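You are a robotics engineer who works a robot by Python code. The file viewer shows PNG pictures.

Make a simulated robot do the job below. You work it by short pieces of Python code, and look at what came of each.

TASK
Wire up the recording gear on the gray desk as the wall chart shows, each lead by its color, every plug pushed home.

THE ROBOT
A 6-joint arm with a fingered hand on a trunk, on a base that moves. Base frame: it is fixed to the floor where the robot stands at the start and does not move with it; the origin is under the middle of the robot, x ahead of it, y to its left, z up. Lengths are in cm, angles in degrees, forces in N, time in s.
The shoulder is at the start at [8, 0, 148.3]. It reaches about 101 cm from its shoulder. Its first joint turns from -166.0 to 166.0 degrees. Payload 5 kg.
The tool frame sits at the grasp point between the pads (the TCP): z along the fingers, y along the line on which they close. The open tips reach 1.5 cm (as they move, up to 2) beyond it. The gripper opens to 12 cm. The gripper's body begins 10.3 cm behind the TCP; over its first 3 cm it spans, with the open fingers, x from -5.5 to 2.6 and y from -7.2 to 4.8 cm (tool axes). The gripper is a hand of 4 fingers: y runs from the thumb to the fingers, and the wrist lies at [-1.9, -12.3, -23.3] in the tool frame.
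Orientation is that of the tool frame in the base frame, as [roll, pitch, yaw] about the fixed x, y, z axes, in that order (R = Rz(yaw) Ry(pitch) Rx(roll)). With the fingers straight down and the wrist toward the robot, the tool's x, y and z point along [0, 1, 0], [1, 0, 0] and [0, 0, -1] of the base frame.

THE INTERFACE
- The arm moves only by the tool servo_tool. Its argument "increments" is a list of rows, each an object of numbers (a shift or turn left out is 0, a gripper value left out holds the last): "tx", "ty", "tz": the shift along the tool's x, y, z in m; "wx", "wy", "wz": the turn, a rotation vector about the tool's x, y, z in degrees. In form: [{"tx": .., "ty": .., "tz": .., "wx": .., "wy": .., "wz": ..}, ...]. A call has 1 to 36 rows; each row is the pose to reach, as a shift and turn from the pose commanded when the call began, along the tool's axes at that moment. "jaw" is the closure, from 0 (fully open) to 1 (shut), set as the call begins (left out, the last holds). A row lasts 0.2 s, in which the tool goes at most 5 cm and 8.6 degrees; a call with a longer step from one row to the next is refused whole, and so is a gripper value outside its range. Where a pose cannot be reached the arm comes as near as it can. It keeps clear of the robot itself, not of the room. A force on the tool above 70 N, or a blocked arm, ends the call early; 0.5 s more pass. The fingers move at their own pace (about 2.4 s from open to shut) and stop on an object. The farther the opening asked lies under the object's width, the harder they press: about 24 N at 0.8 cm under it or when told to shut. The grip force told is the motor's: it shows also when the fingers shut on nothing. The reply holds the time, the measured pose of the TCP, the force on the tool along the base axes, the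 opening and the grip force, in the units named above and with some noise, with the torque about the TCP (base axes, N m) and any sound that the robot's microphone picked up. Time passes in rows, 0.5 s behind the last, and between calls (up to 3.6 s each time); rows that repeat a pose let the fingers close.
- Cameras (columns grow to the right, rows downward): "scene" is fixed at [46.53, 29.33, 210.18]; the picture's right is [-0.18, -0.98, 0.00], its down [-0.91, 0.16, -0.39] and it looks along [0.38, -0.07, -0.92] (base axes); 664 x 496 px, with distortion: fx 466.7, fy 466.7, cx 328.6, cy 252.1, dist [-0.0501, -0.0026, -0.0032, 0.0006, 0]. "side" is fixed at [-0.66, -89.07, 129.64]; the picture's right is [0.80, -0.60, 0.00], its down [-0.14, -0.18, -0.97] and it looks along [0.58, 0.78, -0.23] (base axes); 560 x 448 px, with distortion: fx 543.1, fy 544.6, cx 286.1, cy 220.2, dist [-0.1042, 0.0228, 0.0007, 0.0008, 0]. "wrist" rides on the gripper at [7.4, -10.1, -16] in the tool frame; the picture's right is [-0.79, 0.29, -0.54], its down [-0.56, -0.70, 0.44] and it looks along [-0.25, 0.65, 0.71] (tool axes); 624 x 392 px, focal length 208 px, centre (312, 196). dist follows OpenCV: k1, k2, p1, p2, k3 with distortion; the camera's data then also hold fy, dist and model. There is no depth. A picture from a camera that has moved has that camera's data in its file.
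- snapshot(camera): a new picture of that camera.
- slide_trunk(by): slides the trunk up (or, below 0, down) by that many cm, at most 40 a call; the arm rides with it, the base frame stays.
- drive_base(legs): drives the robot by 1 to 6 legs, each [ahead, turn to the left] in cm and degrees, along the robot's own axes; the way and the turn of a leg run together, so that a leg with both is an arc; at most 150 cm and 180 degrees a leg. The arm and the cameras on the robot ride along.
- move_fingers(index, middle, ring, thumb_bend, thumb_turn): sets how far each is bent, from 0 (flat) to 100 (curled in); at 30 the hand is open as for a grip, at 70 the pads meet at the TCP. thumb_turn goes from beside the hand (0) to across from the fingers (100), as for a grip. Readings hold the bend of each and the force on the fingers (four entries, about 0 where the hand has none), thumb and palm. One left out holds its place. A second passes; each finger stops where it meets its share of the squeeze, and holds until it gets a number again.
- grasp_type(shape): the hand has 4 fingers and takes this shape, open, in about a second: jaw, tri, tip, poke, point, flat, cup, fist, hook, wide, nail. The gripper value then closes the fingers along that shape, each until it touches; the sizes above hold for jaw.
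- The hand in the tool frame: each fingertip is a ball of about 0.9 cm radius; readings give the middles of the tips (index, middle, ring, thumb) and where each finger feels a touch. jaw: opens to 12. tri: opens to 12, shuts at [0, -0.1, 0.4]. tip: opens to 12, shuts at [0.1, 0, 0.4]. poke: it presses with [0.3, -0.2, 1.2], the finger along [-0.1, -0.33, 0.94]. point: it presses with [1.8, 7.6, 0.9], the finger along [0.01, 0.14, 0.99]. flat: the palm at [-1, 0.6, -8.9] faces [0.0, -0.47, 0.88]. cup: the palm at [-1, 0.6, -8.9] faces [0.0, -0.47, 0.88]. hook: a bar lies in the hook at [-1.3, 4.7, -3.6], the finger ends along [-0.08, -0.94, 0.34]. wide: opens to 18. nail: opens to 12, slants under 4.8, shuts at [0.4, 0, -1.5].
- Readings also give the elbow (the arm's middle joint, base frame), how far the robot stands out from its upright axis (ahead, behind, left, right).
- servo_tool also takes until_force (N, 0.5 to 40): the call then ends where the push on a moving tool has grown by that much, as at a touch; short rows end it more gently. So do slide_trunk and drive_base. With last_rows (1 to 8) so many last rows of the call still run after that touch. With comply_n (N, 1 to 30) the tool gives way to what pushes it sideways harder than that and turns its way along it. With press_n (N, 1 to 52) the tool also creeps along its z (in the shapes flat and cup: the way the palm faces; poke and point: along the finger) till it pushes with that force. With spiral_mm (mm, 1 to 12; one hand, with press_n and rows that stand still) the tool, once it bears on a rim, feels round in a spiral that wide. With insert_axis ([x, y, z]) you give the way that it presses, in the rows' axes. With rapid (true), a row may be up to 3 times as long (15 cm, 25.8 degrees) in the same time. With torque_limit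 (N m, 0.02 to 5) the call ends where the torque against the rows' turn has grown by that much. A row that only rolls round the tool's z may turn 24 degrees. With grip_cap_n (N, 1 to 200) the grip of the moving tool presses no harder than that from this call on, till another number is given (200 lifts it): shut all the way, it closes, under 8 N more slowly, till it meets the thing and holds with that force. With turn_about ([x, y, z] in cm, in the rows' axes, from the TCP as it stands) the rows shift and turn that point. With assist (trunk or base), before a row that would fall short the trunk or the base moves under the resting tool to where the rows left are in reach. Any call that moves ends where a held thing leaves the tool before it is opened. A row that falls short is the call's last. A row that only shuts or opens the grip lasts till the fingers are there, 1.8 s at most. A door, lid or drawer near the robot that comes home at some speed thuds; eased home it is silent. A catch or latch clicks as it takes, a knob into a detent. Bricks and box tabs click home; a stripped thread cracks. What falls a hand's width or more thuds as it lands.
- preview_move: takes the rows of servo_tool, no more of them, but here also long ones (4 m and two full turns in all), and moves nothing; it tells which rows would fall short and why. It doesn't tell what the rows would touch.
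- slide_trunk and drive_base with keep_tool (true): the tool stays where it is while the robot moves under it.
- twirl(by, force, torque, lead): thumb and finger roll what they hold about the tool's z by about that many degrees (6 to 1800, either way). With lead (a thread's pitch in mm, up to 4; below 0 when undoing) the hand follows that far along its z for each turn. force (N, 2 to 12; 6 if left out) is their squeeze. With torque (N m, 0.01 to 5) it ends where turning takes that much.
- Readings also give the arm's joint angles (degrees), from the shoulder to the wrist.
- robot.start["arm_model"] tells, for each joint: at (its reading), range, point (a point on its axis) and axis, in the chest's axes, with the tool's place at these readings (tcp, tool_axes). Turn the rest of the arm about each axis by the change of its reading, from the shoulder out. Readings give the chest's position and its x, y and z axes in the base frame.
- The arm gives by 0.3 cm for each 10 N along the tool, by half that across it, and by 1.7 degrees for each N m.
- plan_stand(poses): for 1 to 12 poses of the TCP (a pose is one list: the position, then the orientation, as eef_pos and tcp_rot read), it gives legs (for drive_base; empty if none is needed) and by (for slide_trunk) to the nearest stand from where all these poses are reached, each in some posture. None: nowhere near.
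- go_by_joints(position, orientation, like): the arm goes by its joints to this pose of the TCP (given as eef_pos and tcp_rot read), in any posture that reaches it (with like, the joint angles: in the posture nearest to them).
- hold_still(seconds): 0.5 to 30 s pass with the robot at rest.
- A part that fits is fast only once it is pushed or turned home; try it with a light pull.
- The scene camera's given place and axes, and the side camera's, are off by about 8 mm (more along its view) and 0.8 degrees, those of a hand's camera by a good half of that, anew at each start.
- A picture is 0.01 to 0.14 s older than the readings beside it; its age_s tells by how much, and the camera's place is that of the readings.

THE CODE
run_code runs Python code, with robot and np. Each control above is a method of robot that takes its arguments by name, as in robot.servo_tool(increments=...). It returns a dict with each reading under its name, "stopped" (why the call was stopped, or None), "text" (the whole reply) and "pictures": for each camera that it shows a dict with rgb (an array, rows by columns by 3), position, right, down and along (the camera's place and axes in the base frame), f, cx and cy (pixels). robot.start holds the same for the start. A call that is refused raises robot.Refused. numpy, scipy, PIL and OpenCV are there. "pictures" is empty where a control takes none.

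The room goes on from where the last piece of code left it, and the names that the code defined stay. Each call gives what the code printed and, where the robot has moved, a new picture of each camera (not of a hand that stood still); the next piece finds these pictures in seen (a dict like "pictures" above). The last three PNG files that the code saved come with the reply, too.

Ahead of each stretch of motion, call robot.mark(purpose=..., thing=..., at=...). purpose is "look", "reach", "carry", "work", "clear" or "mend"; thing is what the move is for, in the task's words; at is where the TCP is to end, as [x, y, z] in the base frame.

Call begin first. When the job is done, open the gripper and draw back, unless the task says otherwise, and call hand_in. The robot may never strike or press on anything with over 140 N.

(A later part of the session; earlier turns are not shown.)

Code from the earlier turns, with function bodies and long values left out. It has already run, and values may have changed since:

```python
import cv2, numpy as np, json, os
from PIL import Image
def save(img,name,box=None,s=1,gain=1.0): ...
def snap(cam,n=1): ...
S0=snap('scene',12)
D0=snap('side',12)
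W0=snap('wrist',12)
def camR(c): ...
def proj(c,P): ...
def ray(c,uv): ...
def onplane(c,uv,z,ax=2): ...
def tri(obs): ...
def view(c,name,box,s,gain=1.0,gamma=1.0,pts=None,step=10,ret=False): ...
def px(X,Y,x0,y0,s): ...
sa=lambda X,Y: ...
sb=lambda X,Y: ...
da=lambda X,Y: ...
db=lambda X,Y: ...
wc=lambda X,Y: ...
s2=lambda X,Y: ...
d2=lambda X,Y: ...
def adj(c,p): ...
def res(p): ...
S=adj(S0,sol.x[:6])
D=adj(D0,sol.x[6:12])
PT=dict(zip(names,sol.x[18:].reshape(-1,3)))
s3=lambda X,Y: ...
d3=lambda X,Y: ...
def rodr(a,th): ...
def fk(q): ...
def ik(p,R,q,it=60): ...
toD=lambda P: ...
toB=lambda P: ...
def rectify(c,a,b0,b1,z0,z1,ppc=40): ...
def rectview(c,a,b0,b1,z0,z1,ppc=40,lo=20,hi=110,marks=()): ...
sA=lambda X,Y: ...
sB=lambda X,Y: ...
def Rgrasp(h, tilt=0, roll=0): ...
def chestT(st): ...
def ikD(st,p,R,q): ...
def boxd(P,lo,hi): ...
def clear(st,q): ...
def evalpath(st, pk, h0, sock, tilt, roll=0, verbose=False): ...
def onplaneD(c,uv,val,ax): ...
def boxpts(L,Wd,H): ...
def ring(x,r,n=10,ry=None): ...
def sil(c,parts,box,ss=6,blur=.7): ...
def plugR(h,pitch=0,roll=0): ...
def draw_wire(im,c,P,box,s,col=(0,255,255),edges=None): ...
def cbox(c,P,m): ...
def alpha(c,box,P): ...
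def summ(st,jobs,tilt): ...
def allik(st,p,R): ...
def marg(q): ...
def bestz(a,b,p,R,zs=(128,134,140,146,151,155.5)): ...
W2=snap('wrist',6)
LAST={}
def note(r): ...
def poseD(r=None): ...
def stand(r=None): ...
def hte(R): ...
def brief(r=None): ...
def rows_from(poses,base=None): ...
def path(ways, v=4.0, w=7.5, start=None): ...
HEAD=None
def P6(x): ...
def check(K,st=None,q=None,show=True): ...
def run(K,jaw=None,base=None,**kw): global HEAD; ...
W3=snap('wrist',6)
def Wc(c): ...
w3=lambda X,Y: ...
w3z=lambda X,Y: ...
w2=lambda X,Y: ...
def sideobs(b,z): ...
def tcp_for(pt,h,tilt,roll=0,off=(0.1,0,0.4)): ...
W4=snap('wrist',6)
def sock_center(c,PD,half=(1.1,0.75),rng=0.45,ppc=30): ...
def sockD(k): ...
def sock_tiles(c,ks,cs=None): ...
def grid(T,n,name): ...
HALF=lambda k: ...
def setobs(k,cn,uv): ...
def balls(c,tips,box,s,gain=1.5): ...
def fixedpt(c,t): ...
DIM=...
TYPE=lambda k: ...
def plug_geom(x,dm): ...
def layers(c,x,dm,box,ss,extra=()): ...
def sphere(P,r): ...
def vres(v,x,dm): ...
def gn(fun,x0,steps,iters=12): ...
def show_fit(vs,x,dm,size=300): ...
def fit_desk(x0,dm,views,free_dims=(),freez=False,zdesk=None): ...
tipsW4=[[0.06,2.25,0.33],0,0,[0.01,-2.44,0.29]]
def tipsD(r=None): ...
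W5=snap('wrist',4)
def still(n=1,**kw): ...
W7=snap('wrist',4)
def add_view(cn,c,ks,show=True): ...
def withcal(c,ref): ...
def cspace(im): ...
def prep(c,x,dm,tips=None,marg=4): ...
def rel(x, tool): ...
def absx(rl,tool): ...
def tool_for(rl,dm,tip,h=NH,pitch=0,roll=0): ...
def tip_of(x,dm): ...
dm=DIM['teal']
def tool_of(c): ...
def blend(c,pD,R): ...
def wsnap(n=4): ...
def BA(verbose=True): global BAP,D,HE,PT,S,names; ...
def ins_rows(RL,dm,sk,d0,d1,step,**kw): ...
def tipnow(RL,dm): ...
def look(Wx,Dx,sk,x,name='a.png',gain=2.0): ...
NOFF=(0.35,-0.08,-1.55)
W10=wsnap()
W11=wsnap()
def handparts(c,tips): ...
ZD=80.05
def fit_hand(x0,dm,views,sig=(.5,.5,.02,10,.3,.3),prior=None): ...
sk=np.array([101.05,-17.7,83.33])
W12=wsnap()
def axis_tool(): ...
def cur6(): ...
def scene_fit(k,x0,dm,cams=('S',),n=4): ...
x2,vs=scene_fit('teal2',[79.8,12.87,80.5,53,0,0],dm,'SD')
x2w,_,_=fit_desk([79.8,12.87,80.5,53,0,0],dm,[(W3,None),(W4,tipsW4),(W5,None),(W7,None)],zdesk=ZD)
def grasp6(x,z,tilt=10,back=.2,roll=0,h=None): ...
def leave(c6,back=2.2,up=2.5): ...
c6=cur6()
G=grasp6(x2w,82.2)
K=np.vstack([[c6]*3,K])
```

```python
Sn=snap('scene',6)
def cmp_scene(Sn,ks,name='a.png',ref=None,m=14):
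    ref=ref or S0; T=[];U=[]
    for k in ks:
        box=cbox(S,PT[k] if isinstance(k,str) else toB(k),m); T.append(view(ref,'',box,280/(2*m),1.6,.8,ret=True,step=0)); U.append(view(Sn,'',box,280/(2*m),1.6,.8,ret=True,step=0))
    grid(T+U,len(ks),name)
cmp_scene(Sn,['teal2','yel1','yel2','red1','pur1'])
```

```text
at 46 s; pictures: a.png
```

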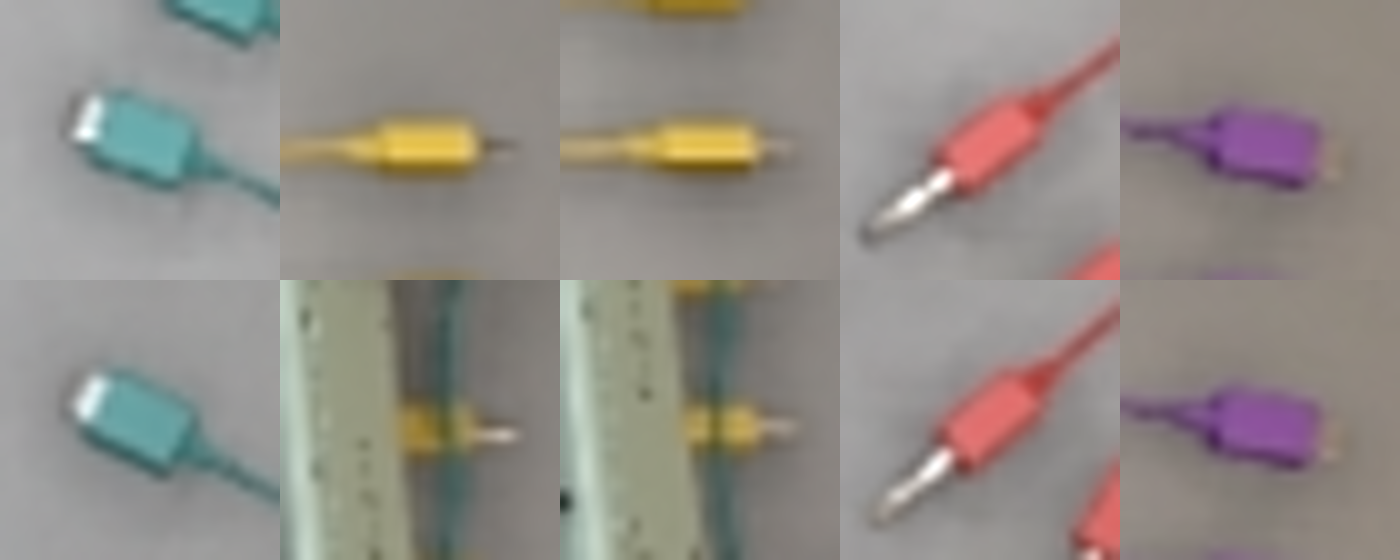

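```python
c6=cur6(); G=grasp6(x2,82.3)
K=path(leave(c6)+[G+[2,-4,3.2,-6,0,0],G],v=3.5,w=7); K=np.vstack([[c6]*3,K])
robot.mark(purpose='clear',thing='teal lead, let go of the plug in camcorder VIDEO',at=toB(K[6,:3]).round(1).tolist())
robot.mark(purpose='reach',thing='teal lead, second plug',at=toB(grasp6(x2,81)[:3]).round(1).tolist())
r=run(K,jaw=0.73)
Wa=wsnap(); Da=snap('side',4); Sa=snap('scene',4)
x2,_,vs=fit_desk(x2,dm,[(Wa,[[.42,2.55,-1.5],0,0,[.3,-2.67,-1.65]])],zdesk=ZD); print(x2.round(2))
uv=proj(D,toB(sk))[0]
Image.fromarray(np.hstack([show_fit(vs,x2,dm,480)[0],view(Da,'',(395,270,455,310),12,2.2,.8,ret=True)])).save('a.png')
view(Sa,'b.png',(290,190,550,400),4,1.6,.8,step=20)
```

```text
t=50.7 p=[79.59 12.72 80.82] htr=[45.2 10.  -0.2] F=[0.8 0.8 0.8] T=[ 0.06 -0.01 -0.02] w=3.3 g=0.0 ff=[0.1, 0.0, 0.0, 0.1, 0.1, 0.1] tips=[0.27, 2.66, -1.5],[0.3, -2.59, -1.69] q=[  0.  -7. 110. -28. -77.  64.] stop=None
   > joints allow a turn about the tool's z of: [60.0, -160.0]
   > stops so far: 1
[79.78 13.05 80.51 45.93  0.    0.  ]
at 51 s; pictures: scene, wrist, side, a.png, b.png
```

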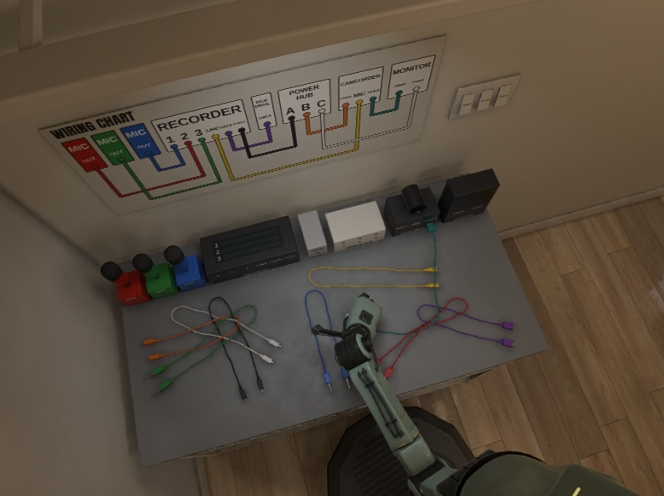

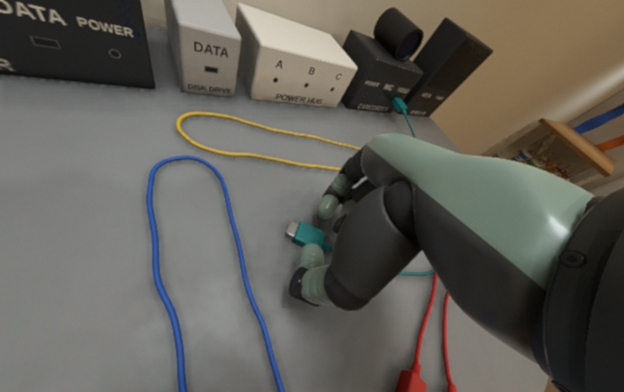

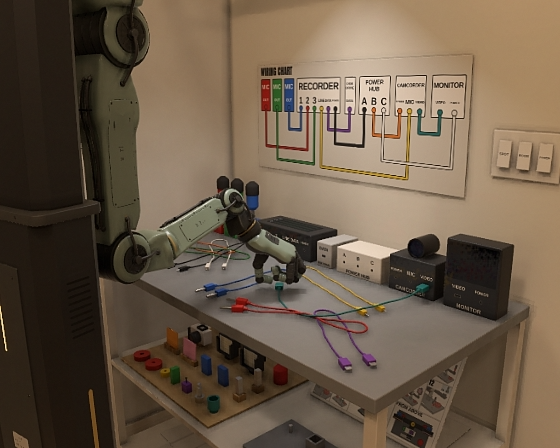

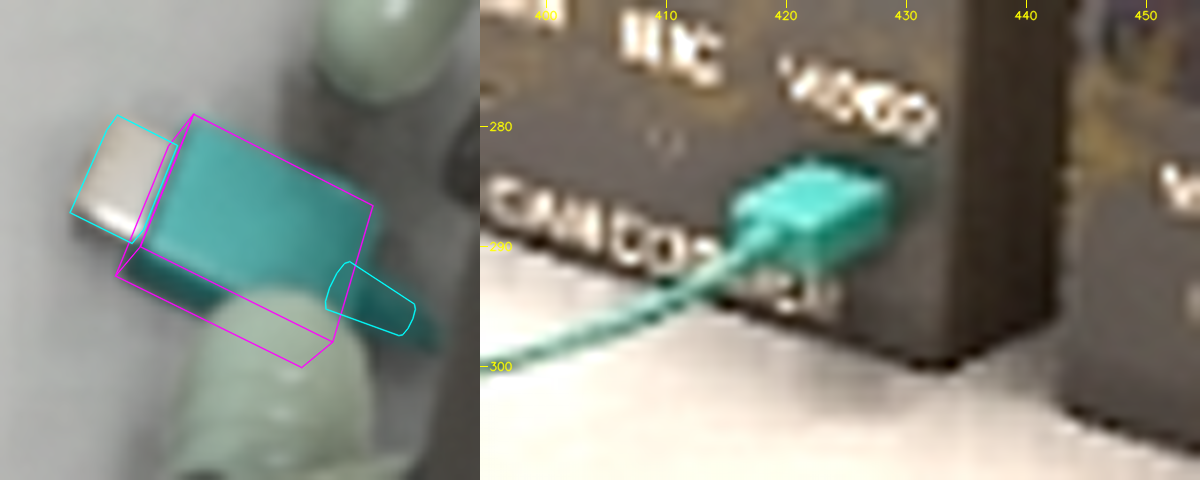

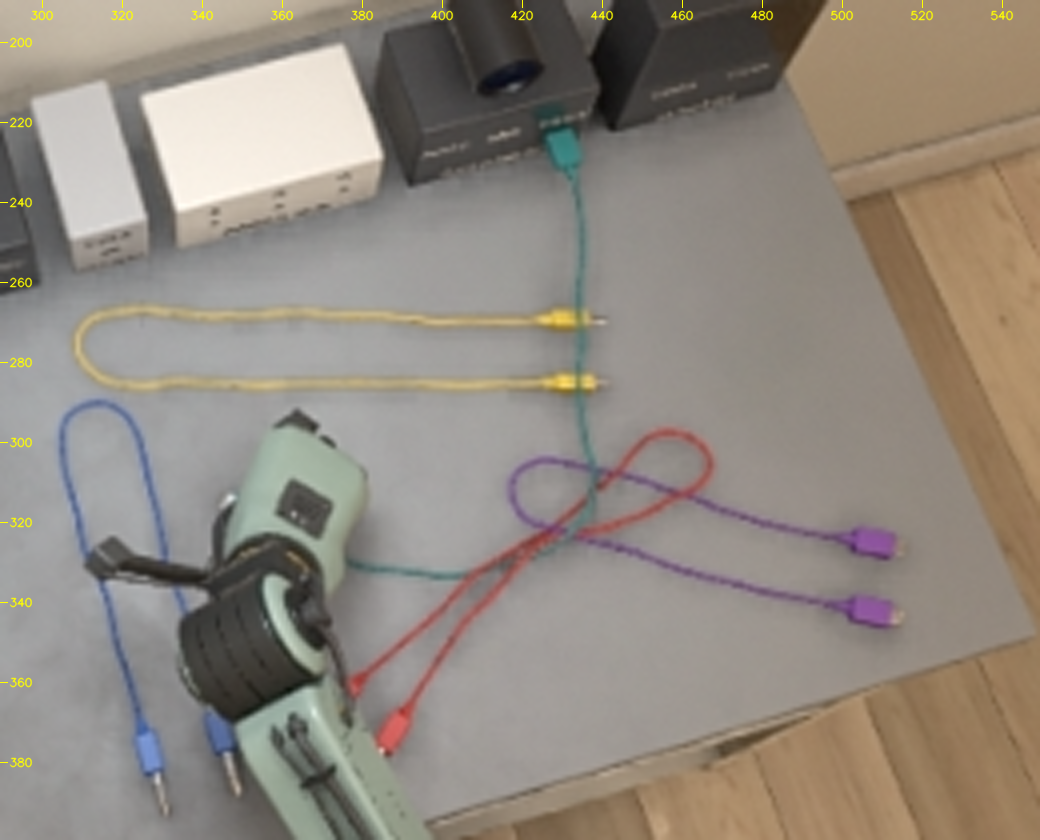

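```python
def crop_at(c,PD,half,size=490,gain=1.6):
    cc=c if 'dist' in c else Wc(c); P=toB(PD); m=max(6,int(half*cc['f']/((P-cc['position'])@cc['along'])))
    return view(c,'',cbox(cc,P,m),size/(2*m),gain,.8,ret=True,step=0)[:size,:size]
Pc=np.array([72.5,-10,80.3]); Pt=np.array([70,-2,80.3])
grid([crop_at(W0,Pc,9),crop_at(withcal(D0,D),Pc,9),crop_at(withcal(S0,S),Pc,9),crop_at(W0,Pt,9),crop_at(withcal(Da,D),Pc,9),crop_at(withcal(Sa,S),Pc,9)],3,'a.png')
```

```text
at 51 s; pictures: a.png
```

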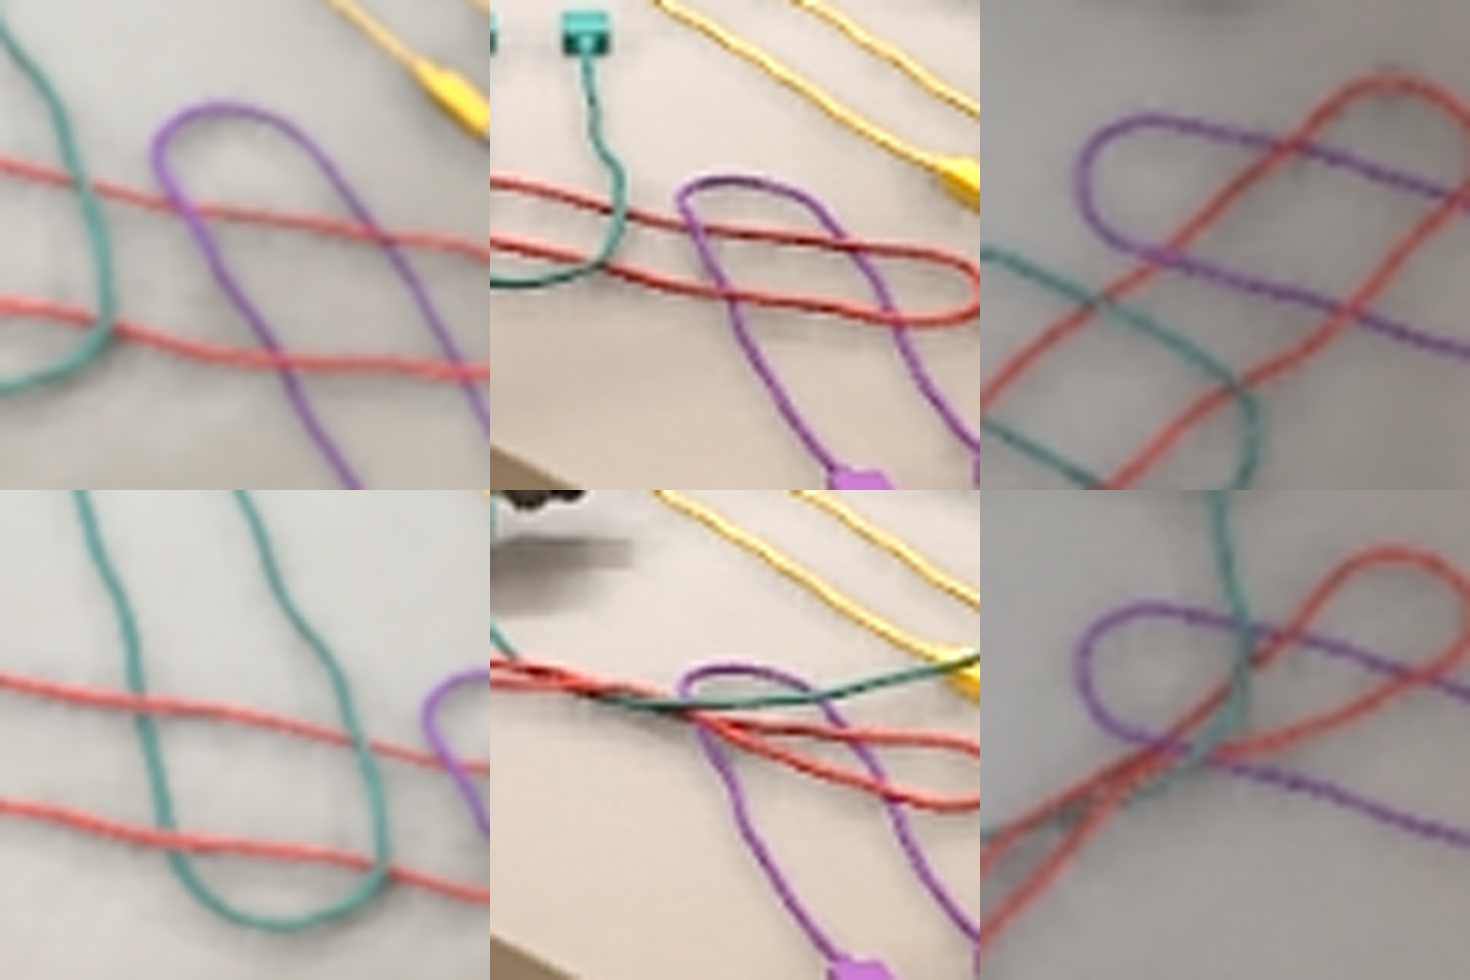

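```python
ims=[view(W3,'',(385,262,515,392),3.8,1.8,.8,ret=True,step=0),view(W4,'',(400,262,530,392),3.8,1.8,.8,ret=True,step=0),view(W10,'',(440,292,540,392),4.94,2.2,.8,ret=True,step=0),
view(W11,'',(430,292,530,392),4.94,2,.8,ret=True,step=0),view(W2,'',(0,20,130,150),3.8,1.6,.8,ret=True,step=0),view(W12,'',(440,292,540,392),4.94,2,.8,ret=True,step=0)]
grid([i[:490,:490] for i in ims],3,'a.png')
```

```text
at 51 s; pictures: a.png
```

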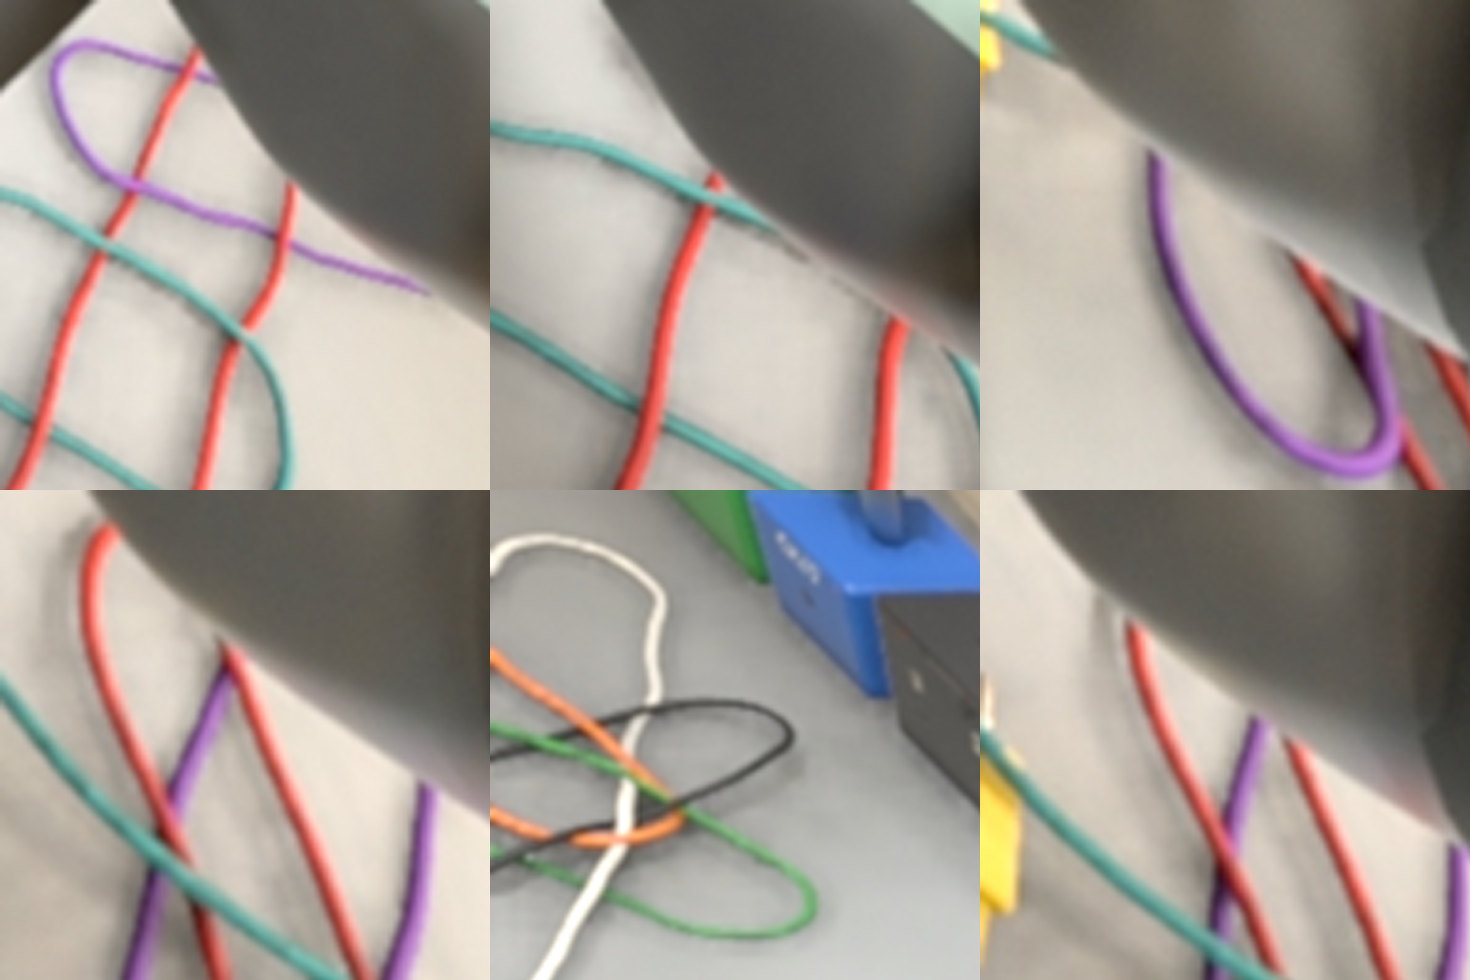

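```python
Sb=snap('scene',16); Sm=dict(S); Sm['rgb']=(Sb['rgb']*16+S0['rgb']*12*Sb['rgb'][300:400,140:290].mean()/S0['rgb'][300:400,140:290].mean())/28
def sharpen(im,k=1.2,s=1.0): return im+k*(im-cv2.GaussianBlur(im,(0,0),s))
view(sharpen(Sm['rgb']),'a.png',(183,303,257,358),18,1.6,.9,step=5)
view(sharpen(W2['rgb'],.8),'b.png',(0,62,75,140),12,1.3,.9,step=5)
```

```text
at 51 s; pictures: a.png, b.png
```

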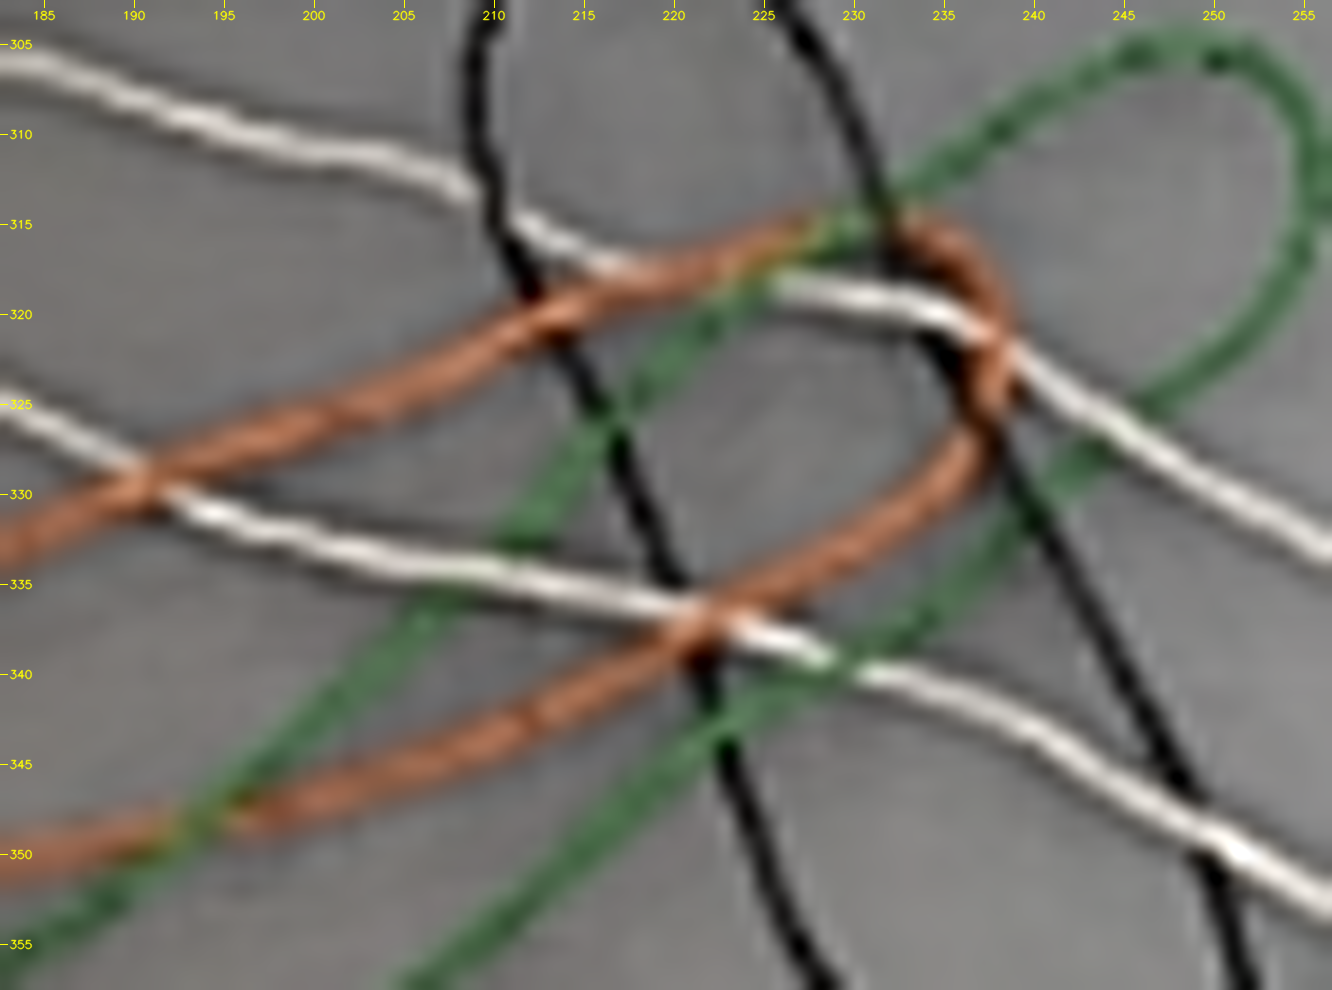

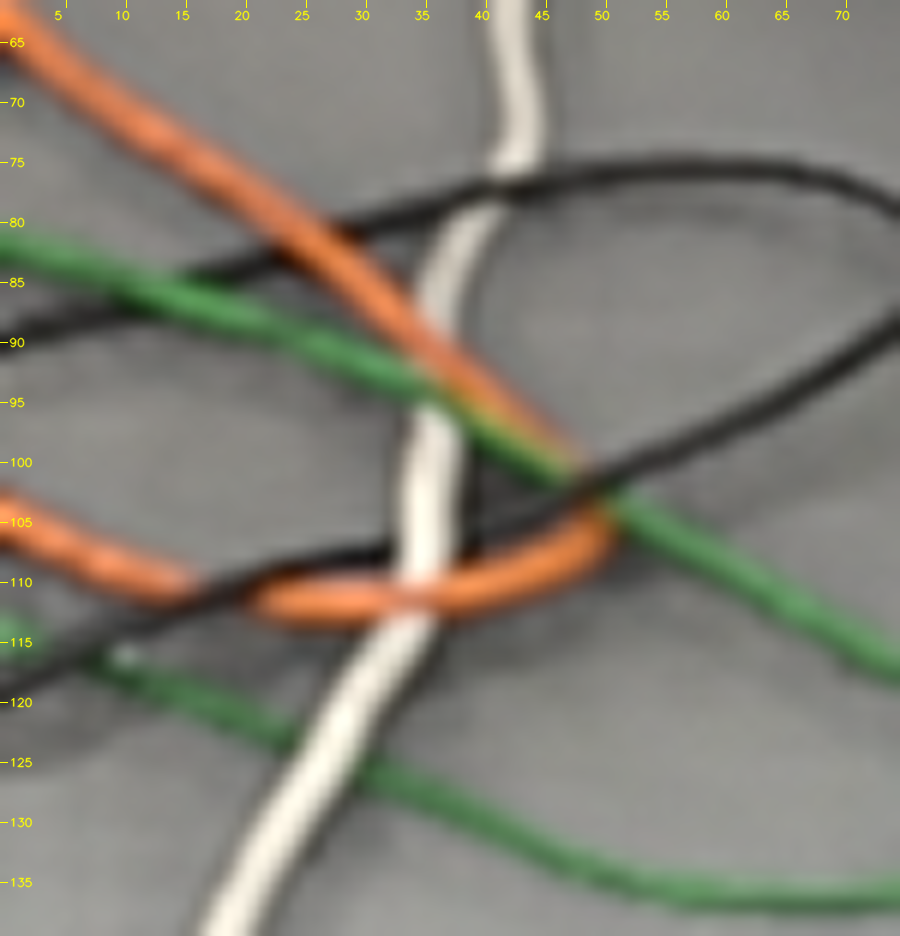

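```python
import shutil, importlib
print(shutil.which('gcc'),shutil.which('cc'),[m for m in ('numba','mujoco','torch','jax','sympy') if importlib.util.find_spec(m)], os.cpu_count())
TR={'or':[sA(*p) for p in [(165,462),(260,445),(380,405),(510,357),(610,320),(705,272),(790,243),(870,228),(915,250),(932,295),(920,345),(870,385),(790,428),(680,482),(530,525),(380,565),(215,595)]],
'gr':[sA(*p) for p in [(250,698),(340,650),(450,590),(530,528),(600,470),(675,395),(737,325),(810,255),(870,215),(950,158),(1015,130),(1070,150),(1092,205),(1075,270),(1000,330),(943,372),(845,445),(790,480),(720,545),(620,630),(500,700),(400,775),(315,828)]],
'wh':[sA(*p) for p in [(1212,455),(1110,400),(1000,335),(930,288),(895,272),(810,255),(740,247),(683,220),(640,200),(540,180),(440,148),(370,163),(330,215),(350,280),(420,318),(510,360),(560,380),(675,400),(780,422),(845,447),(940,478),(1035,540),(1145,598)]],
'bk':[sA(*p) for p in [(1112,805),(1075,660),(1035,540),(990,455),(943,370),(922,330),(895,275),(872,222),(840,150),(790,80),(750,65),(700,90),(670,150),(680,220),(705,272),(737,325),(778,422),(790,480),(825,575),(865,650),(905,765),(955,895)]],
'blue':[sB(*p) for p in [(285,700),(255,600),(230,525),(205,455),(190,370),(165,270),(135,215),(95,199),(50,215),(35,260),(50,350),(75,450),(105,505),(130,600),(170,735)]],
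'yel':[sB(*p) for p in [(835,63),(660,68),(430,52),(290,55),(160,49),(90,68),(61,110),(90,158),(160,173),(230,165),(350,172),(560,165),(700,170),(838,166)]],
'teal':[sB(*p) for p in [(420,295),(520,343),(625,393),(695,405),(780,443),(890,512),(908,560),(890,603),(845,615),(785,600),(675,540),(590,487),(530,468),(375,390)]],
'red':[sB(*p) for p in [(515,660),(630,580),(675,540),(720,488),(825,412),(880,360),(940,315),(985,270),(1025,262),(1075,285),(1093,325),(1075,358),(985,450),(945,488),(890,515),(785,600),(715,645),(590,757)]],
'pur':[sB(*p) for p in [(1318,422),(1190,402),(1075,358),(940,315),(830,294),(785,308),(766,345),(785,390),(825,407),(985,452),(1075,482),(1200,515),(1315,533)]]}
CORD={}
for k,v in TR.items():
    P=onplaneD(S,np.array(v),80.3,2); CORD[k]=P; print(k,round(np.linalg.norm(np.diff(P,axis=0),axis=1).sum(),1),P[0].round(1),P[-1].round(1))
```

```text
None None ['mujoco'] 2
or 51.9 [88.4 69.5 80.3] [83.8 68.5 80.3]
gr 64.4 [80.3 67.9 80.3] [75.8 66.4 80.3]
wh 63.1 [79.9 37.1 80.3] [76.  40.1 80.3]
bk 57.6 [70.1 42.5 80.3] [68.7 47.7 80.3]
blue 50.9 [67.  19.  80.3] [66.9 24.1 80.3]
yel 73.3 [ 87.8 -13.1  80.3] [ 83.1 -11.5  80.3]
teal 51.1 [82.5  8.4 80.3] [78.9 11.5 80.3]
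red 63.7 [66.   9.1 80.3] [61.2  7.3 80.3]
pur 51.5 [ 66.2 -27.7  80.3] [ 61.7 -25.7  80.3]
at 51 s; pictures: none, as the robot has not moved
```

```python
DIM['jack']=[2.8,1.35,1.3,2.75,.63,.63,1.1,.4,.22]; dj=DIM['jack']
x_,dj_,vs=fit_desk([65.3,10.7,80.7,110,0,0],dj,[(W0,None),(S,None),(D,None)],free_dims=(0,1,2,3),zdesk=ZD); print(x_.round(2),np.round(dj_,2)); T=show_fit(vs,x_,dj_,250)
Sn_=withcal(Sn,S)
xr1,_,vs=fit_desk([65.2,10.5,80.7,115,0,0],dj,[(Sn_,None),(withcal(Da,D),None)],zdesk=ZD); print(xr1.round(2)); T+=show_fit(vs,xr1,dj,250)
xr2,_,vs=fit_desk([61,8.3,80.7,125,0,0],dj,[(Sn_,None),(withcal(Da,D),None)],zdesk=ZD); print(xr2.round(2)); T+=show_fit(vs[:1],xr2,dj,250)
grid(T,6,'a.png')
TOFF=(0.1,-0.07,0.42)
def grasp6(x,z,tilt=10,back=.2,roll=0,h=None,off=None):
    h=x[3] if h is None else h; off=off or (NOFF if LAST['shape']=='nail' else TOFF)
    g=x[:2]-back*np.array([np.cos(np.radians(h)),np.sin(np.radians(h))])
    return np.r_[tcp_for([*g,z],h,tilt,roll,off),h,tilt,roll]
def zscan(poses,zs=(118,122,126,130,135,140,145,150,155.5),st=None):
    st=st or stand()
    for n,x in poses:
        o=[]
        for z in zs:
            s_=(st[0],st[1],st[2],z); best=None
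            for seed in ([0,30,0,50,0,-80,120],[0,30,0,50,0,-80,-120],[0,0,0,110,0,-80,0]):
                q,e=ikD(s_,*P6(x),seed)
                if e<.05 and (best is None or marg(q)>marg(best)): best=q
            o.append(f"{z}:--" if best is None else f"{z}:{marg(best):.0f}/{clear(s_,best):.0f}")
        print(n,' '.join(o))
zscan([('r1',grasp6(xr1,81.2,20,off=TOFF)),('r2',grasp6(xr2,81.2,20,off=TOFF))]+[(f'rec2 t{t} r{ro}',np.r_[tcp_for([99.4,42.5,83.9],0,t,ro,TOFF),0,t,ro]) for t,ro in [(20,0),(25,0),(20,10),(20,20)]])
```

```text
[ 65.57  10.69  80.67 110.26   0.     0.  ] [2.73 1.39 1.23 3.01 0.63 0.63 1.1  0.4  0.22]
[ 65.59  10.54  80.7  114.28   0.     0.  ]
[ 62.29   7.82  80.7  130.44   0.     0.  ]
r1 118:-- 122:-- 126:0/13 130:5/13 135:12/13 140:20/13 145:28/13 150:37/13 155.5:45/13
r2 118:-- 122:-- 126:-- 130:-- 135:4/13 140:10/13 145:17/13 150:23/13 155.5:30/13
rec2 t20 r0 118:5/1 122:9/1 126:15/1 130:-- 135:-- 140:-- 145:-- 150:-- 155.5:--
rec2 t25 r0 118:6/2 122:10/2 126:14/2 130:13/2 135:-- 140:-- 145:-- 150:-- 155.5:--
rec2 t20 r10 118:3/3 122:7/3 126:12/3 130:17/3 135:16/3 140:-- 145:-- 150:-- 155.5:--
rec2 t20 r20 118:3/6 122:7/6 126:12/6 130:17/6 135:24/6 140:22/6 145:-- 150:-- 155.5:--
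at 51 s; pictures: a.png
```

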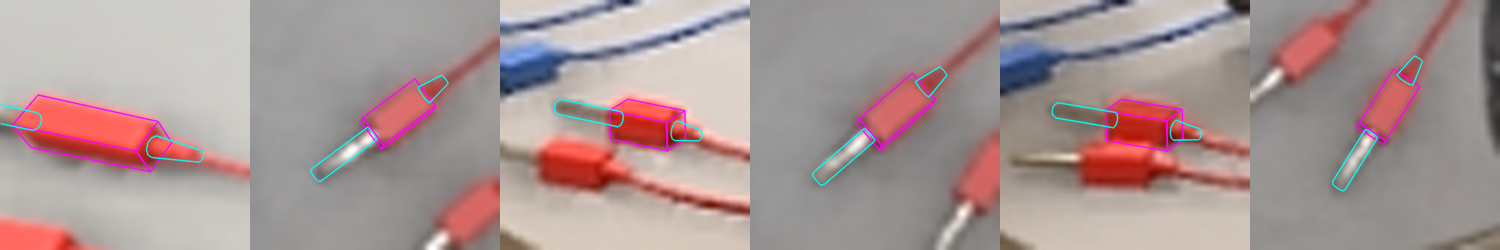

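```python
def descend(x,tilt,back=.2,ztop=81.55,zlow=80.55,force=3,h=None,roll=0):
    A=grasp6(x,ztop,tilt,back,roll,h); B=grasp6(x,zlow,tilt,back,roll,h)
    A[3]+=360*np.round((cur6()[3]-A[3])/360); B[3]=A[3]
    n=int(round((ztop-zlow)/.16)); K=np.array([A+(B-A)*f for f in np.linspace(0,1,n+1)])
    if np.linalg.norm(cur6()[:3]-A[:3])>.6: K=np.vstack([path([A],v=.5,w=3)[:-1],K])
    return run(K,until_force=force)
robot.mark(purpose='reach',thing='teal lead, second plug',at=toB(grasp6(x2,81)[:3]).round(1).tolist())
r=descend(x2,10)
r=still(2,jaw=1.0,press_n=3)
c6=cur6(); B=grasp6(np.array([73.5,14,0,72]),81); B[2]=c6[2]+.15
K=path([c6+[-.3,0,1.0,1,0,0],B+[.4,0,1.0,-1,0,0],B],v=1.6,w=6); check(K)
robot.mark(purpose='carry',thing='teal lead, lay the free plug clear of the red cord',at=toB(B[:3]).round(1).tolist())
r=run(K)
c6=cur6(); K=np.vstack([[c6]*3,path([c6+[0,0,1.5,0,0,0],c6+[-2,-1,5,12,4,0]],v=2,w=7)])
robot.mark(purpose='clear',thing='teal lead, free plug',at=toB(K[-1,:3]).round(1).tolist())
r=run(K,jaw=.73)
```

```text
t=53.0 p=[79.72 12.61 79.33] htr=[45.7  9.8  0.3] F=[ 0.6 -0.3  1.7] T=[ 0.01 -0.    0.  ] w=3.23 g=0.1 ff=[1.7, 0.0, 0.1, 0.0, 0.1, 0.0] tips=[0.39, 2.51, -1.51],[0.3, -2.59, -1.69] q=[  1.  -7. 108. -27. -74.  64.] stop=stopped in row 9: the force on the tool changed by as much as was asked; the commanded pose now lies on the row's line, as far along as the tool got
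   > touch: [[-0.19, 1.98, -0.68], -, -, -]
   > joints allow a turn about the tool's z of: [70.0, -170.0]
   > stops so far: 1
   > stopped in row 9: the force on the tool changed by as much as was asked; the commanded pose now lies on the row's line, as far along as the tool got
t=54.7 p=[79.68 12.59 79.27] htr=[46.1  9.9  0.2] F=[-1.5 -1.7  3.5] T=[-0.03 -0.02 -0.02] w=1.53 g=23.9 ff=[20.1, 0.0, 0.0, 0.0, 20.3, 0.0] tips=[0.7, 1.65, -1.5],[0.31, -1.93, -1.71] q=[  1.  -7. 108. -27. -74.  64.] stop=None
   > mean force: [-0.73, -0.71, 2.47]
   > touch: [[0.44, 0.86, -1.05], -, -, [0.31, -1.26, -1.39]]
   > joints allow a turn about the tool's z of: [70.0, -170.0]
   > stops so far: 1
rows 7 maxerr 0.0 margins [156.  48.  29. 137.  40. 110.] clear 12.0 qend [  8. -18. 117.  -9. -62.  31.]
t=56.5 p=[74.22 13.74 80.22] htr=[68.9 10.3  0.2] F=[ 0.1 -0.4 -0.5] T=[-0.02  0.    0.01] w=1.47 g=10.8 ff=[9.6, 0.0, 0.0, 0.0, 9.5, 0.0] tips=[0.42, 1.53, -1.32],[0.43, -1.99, -1.71] q=[  7. -17. 118. -11. -64.  35.] stop=None
   > touch: [[0.39, 0.98, -1.29], -, -, [0.31, -1.18, -1.61]]
   > out of reach, approached as far as the arm can: row 6 (row 6: the arm would meet the robot's body; short by 0.7 cm and 2.0 degrees)
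   > joints allow a turn about the tool's z of: [70.0, 0.0]
   > stops so far: 1
t=58.8 p=[74.11 13.56 82.65] htr=[69.8 10.3  0. ] F=[-1.6  0.5  1. ] T=[ 0.03  0.01 -0.01] w=3.27 g=0.0 ff=[0.0, 0.0, 0.0, 0.0, 0.0, 0.1] tips=[0.26, 2.5, -1.45],[0.35, -2.64, -1.59] q=[  7. -17. 121. -10. -68.  33.] stop=None
   > out of reach, approached as far as the arm can: row 6 (row 6: the arm would meet the robot's body; short by 1.4 cm and 4.0 degrees)
   > joints allow a turn about the tool's z of: [70.0, 0.0]
   > stops so far: 1
at 59 s; pictures: scene, wrist, side
```

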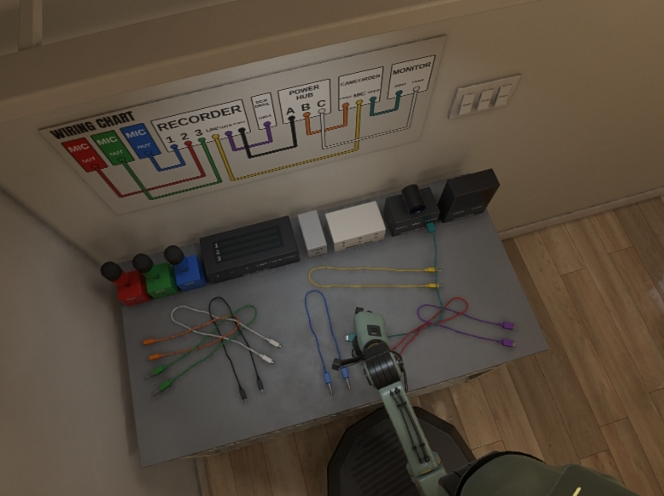

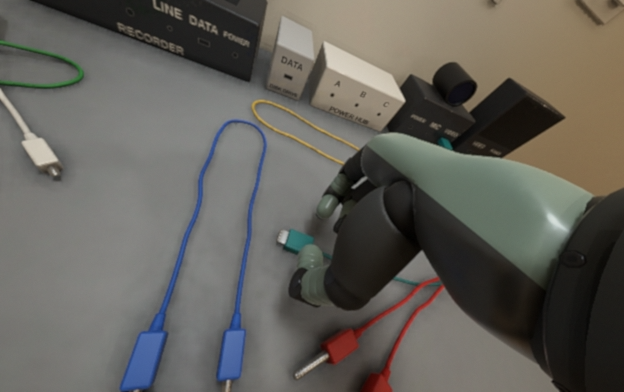

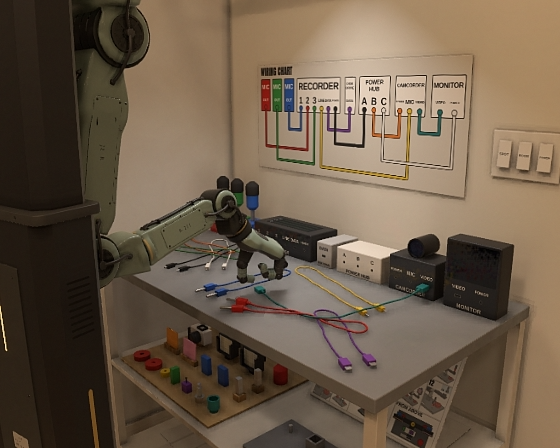

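```python
Wb=wsnap()
xr1,dj_,vs=fit_desk(xr1,dj,[(Wb,None)],free_dims=(0,1,3,4),zdesk=ZD); print(xr1.round(2),np.round(dj_,2)); T=show_fit(vs,xr1,dj_,370)
xb1,dj_,vs=fit_desk([65.7,19.1,80.7,180,0,0],dj,[(Wb,None)],free_dims=(0,1),zdesk=ZD); print(xb1.round(2),np.round(dj_,2)); T+=show_fit(vs,xb1,dj_,370)
xw,dd_,vs=fit_desk([79,36,80.6,-135,0,0],DIM['dc'],[(Wb,None),(S,None),(D,None)],free_dims=(0,1,2,3),zdesk=ZD); print(xw.round(2),np.round(dd_,2)); T+=show_fit(vs[:1],xw,dd_,370)
g0=onplaneD(Wc(Wb),[(298,240)],80.9,2)[0]
xt2,_,vs=fit_desk([g0[0],g0[1],80.5,70,0,0],dm,[(Wb,[[.42,2.55,-1.5],0,0,[.3,-2.67,-1.65]])],zdesk=ZD); print(xt2.round(2)); T+=show_fit(vs,xt2,dm,370)
grid(T,4,'a.png')
t2=add_view('Wb',Wb,['rec3','recL','recD','recP','disk','hubA','hubB','hubC']); grid(t2,8,'b.png')
def preview(K):
    idx=np.unique(np.linspace(0,len(K)-1,min(len(K),36)).round().astype(int))
    r=robot.preview_move(increments=rows_from([P6(x) for x in np.array(K)[idx]])); print('preview:',r['text'][:600])
for t in (20,15,10):
    G=grasp6(xr1,81.2,t,off=TOFF); K=path([cur6()+[3,-3,2,10,3,0],G+[0,0,3,0,0,0],G]); check(K); preview(K)
```

```text
[ 65.47  10.49  80.7  113.96   0.     0.  ] [2.75 1.38 1.3  2.83 0.31 0.31 1.1  0.4  0.22]
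[ 65.35  19.16  80.7  181.31   0.     0.  ] [2.76 1.4  1.3  2.75 0.63 0.63 1.1  0.4  0.22]
[  78.84   36.26   80.42 -134.61    0.      0.  ] [2.86 1.14 0.74 0.82 0.55 0.55 1.   0.36 0.2 ]
[74.2  14.21 80.51 74.24  0.    0.  ]
rows 9 maxerr 0.0 margins [121.  50.  26. 124.  24. 131.] clear 13.0 qend [ 43. -16. 117.  40. -89. -41.]
preview: every row is in reach
fingertips at the last pose, as now bent (base frame): [[66.9, 17.5, 83.0], [65.6, 13.7, 86.4], [66.5, 11.4, 86.6], [62.4, 15.0, 83.1]]
rows 8 maxerr 0.0 margins [124.  48.  23. 128.  27. 131.] clear 13.7 qend [ 40. -18. 120.  36. -85. -41.]
preview: would fall short: row 7, 8 (row 7: the arm would meet the robot's body; short by 1.0 cm and 2.0 degrees; the last pose is in reach with the trunk moved by -5.0 cm; with assist the robot looks for a place from which the rows are in reach)
fingertips at the last pose, as now bent (base frame): [[66.8, 17.7, 83.1], [65.4, 14.1, 86.7], [66.3, 11.9, 87.1], [62.3, 15.1, 83.2]]
rows 8 maxerr 0.0 margins [127.  46.  22. 132.  31. 131.] clear 14.2 qend [ 37. -20. 122.  32. -81. -41.]
preview: would fall short: row 6, 7, 8 (row 6: the arm would meet the robot's body; short by 1.7 cm and 4.0 degrees; the last pose is in reach with the trunk moved by -10.0 cm; with assist the robot looks for a place from which the rows are in reach)
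fingertips at the last pose, as now bent (base frame): [[66.7, 17.8, 83.1], [65.1, 14.5, 86.9], [66.0, 12.3, 87.5], [62.2, 15.3, 83.2]]
at 59 s; pictures: scene, wrist, side, a.png, b.png
```

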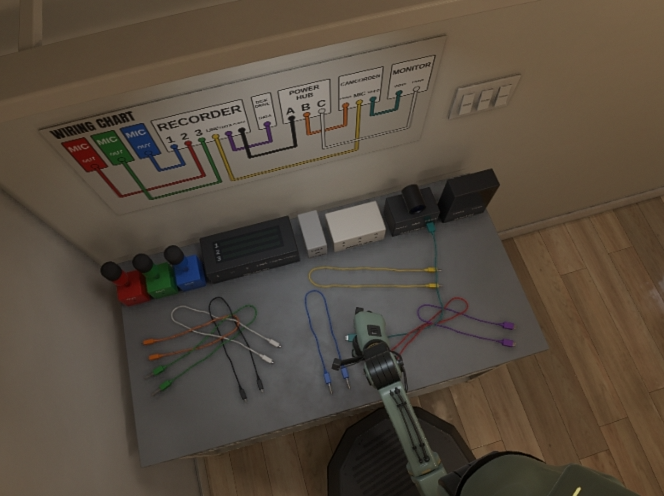

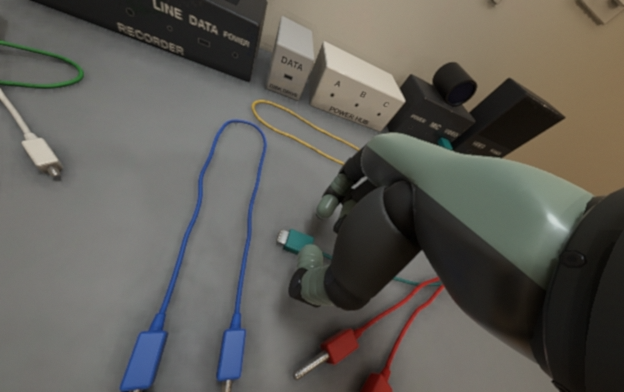

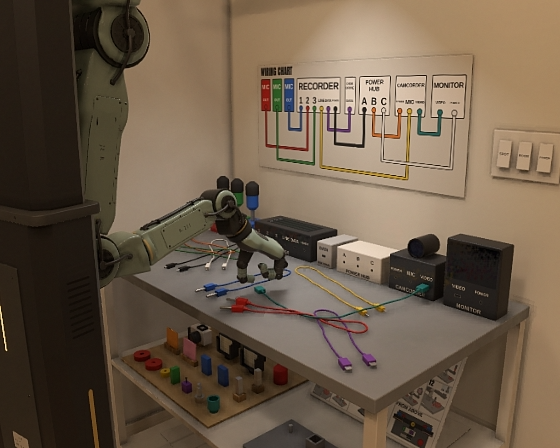

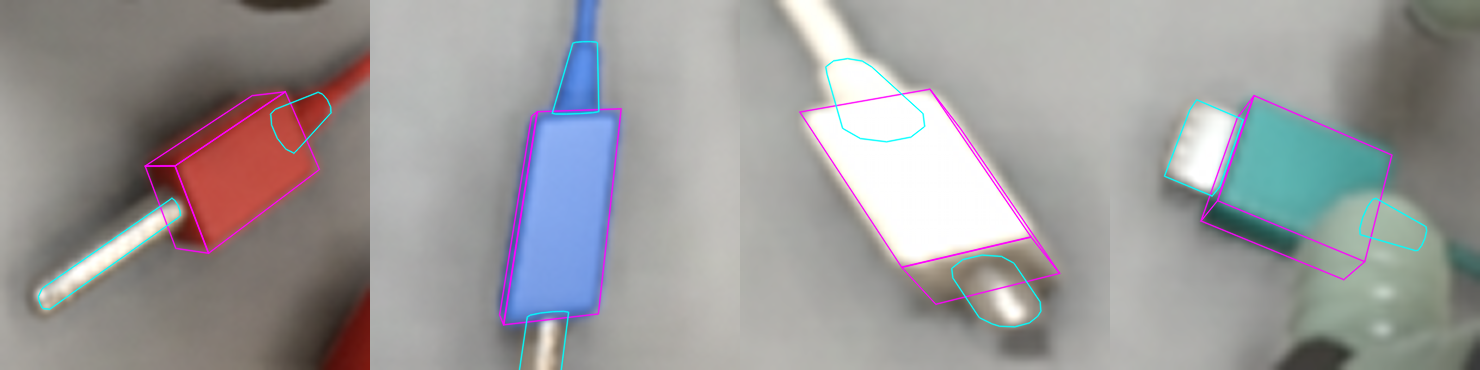

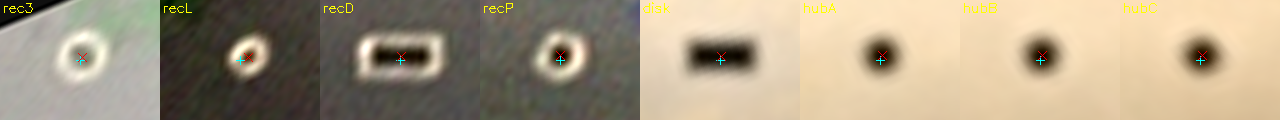

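```python
BA(False); DIM['jack']=[2.76,1.38,1.27,2.9,.6,.6,1.15,.36,.22]; dj=DIM['jack']
TL=22
G=grasp6(xr1,81.2,TL,off=TOFF)
K=path([cur6()+[1,-3,2.5,12,5,0],G+[0,0,4.5,0,0,0]]); check(K)
robot.mark(purpose='reach',thing='red lead, first plug',at=toB(G[:3]).round(1).tolist())
r=run(K)
r=note(robot.grasp_type(shape='tip'))
def close_down(x,tilt,jaw,back=.2,zend=81.9,n=9,h=None):
    c6=cur6(); B=grasp6(x,zend,tilt,back,h=h); B[3]+=360*np.round((c6[3]-B[3])/360)
    f=np.linspace(0,1,n+1)[1:]; fz=f**2*(3-2*f)*f**.6; fo=np.minimum(1,f*1.6)
    K=np.array([c6+(B-c6)*np.array([o,o,z,o,o,o]) for o,z in zip(fo,fz)]); return run(K,jaw=jaw)
r=close_down(xr1,TL,0.78)
r=descend(xr1,TL,ztop=81.75,zlow=80.75)
Wc_=wsnap(); look(Wc_,None,np.array([*xr1[:3]]),None)
```

```text
rows 8 maxerr 0.0 margins [120.  50.  24. 122.  19. 136.] clear 15.9 qend [ 44. -14. 123.  42. -96. -36.]
t=60.9 p=[65.95 10.17 85.91] htr=[114.1  22.   -0.5] F=[ 0.4 -0.2 -0.4] T=[0.   0.   0.03] w=3.27 g=0.1 ff=[0.1, 0.0, 0.1, 0.0, 0.1, 0.0] tips=[0.26, 2.5, -1.45],[0.35, -2.64, -1.59] q=[ 44. -14. 122.  42. -96. -36.] stop=None
   > joints allow a turn about the tool's z of: [10.0, -40.0]
   > stops so far: 1
t=65.8 p=[65.81 10.22 82.33] htr=[114.   21.8   0. ] F=[0.7 0.1 0.3] T=[-0.01  0.01  0.03] w=2.53 g=0.0 ff=[0.1, 0.1, 0.0, 0.0, 0.1, 0.1] tips=[0.09, 2.18, 0.52],[-0.04, -2.42, 0.27] q=[ 44. -15. 117.  41. -91. -40.] stop=None
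   > joints allow a turn about the tool's z of: [10.0, -50.0]
   > stops so far: 1
t=67.5 p=[65.62  9.96 81.62] htr=[114.   22.2   0.3] F=[-1.2 -0.2  0.9] T=[-0.01  0.04  0.01] w=2.56 g=0.0 ff=[0.0, 0.0, 0.0, 0.1, 1.3, 0.0] tips=[0.09, 2.18, 0.52],[0.02, -2.36, 0.38] q=[ 45. -15. 116.  41. -91. -41.] stop=stopped in row 6: the force on the tool changed by as much as was asked; the commanded pose now lies on the row's line, as far along as the tool got
   > touch: [-, -, -, [-0.74, -2.62, 1.38]]
   > joints allow a turn about the tool's z of: [10.0, -50.0]
   > stops so far: 1
   > stopped in row 6: the force on the tool changed by as much as was asked; the commanded pose now lies on the row's line, as far along as the tool got
at 68 s; pictures: scene, wrist, side, a.png
```

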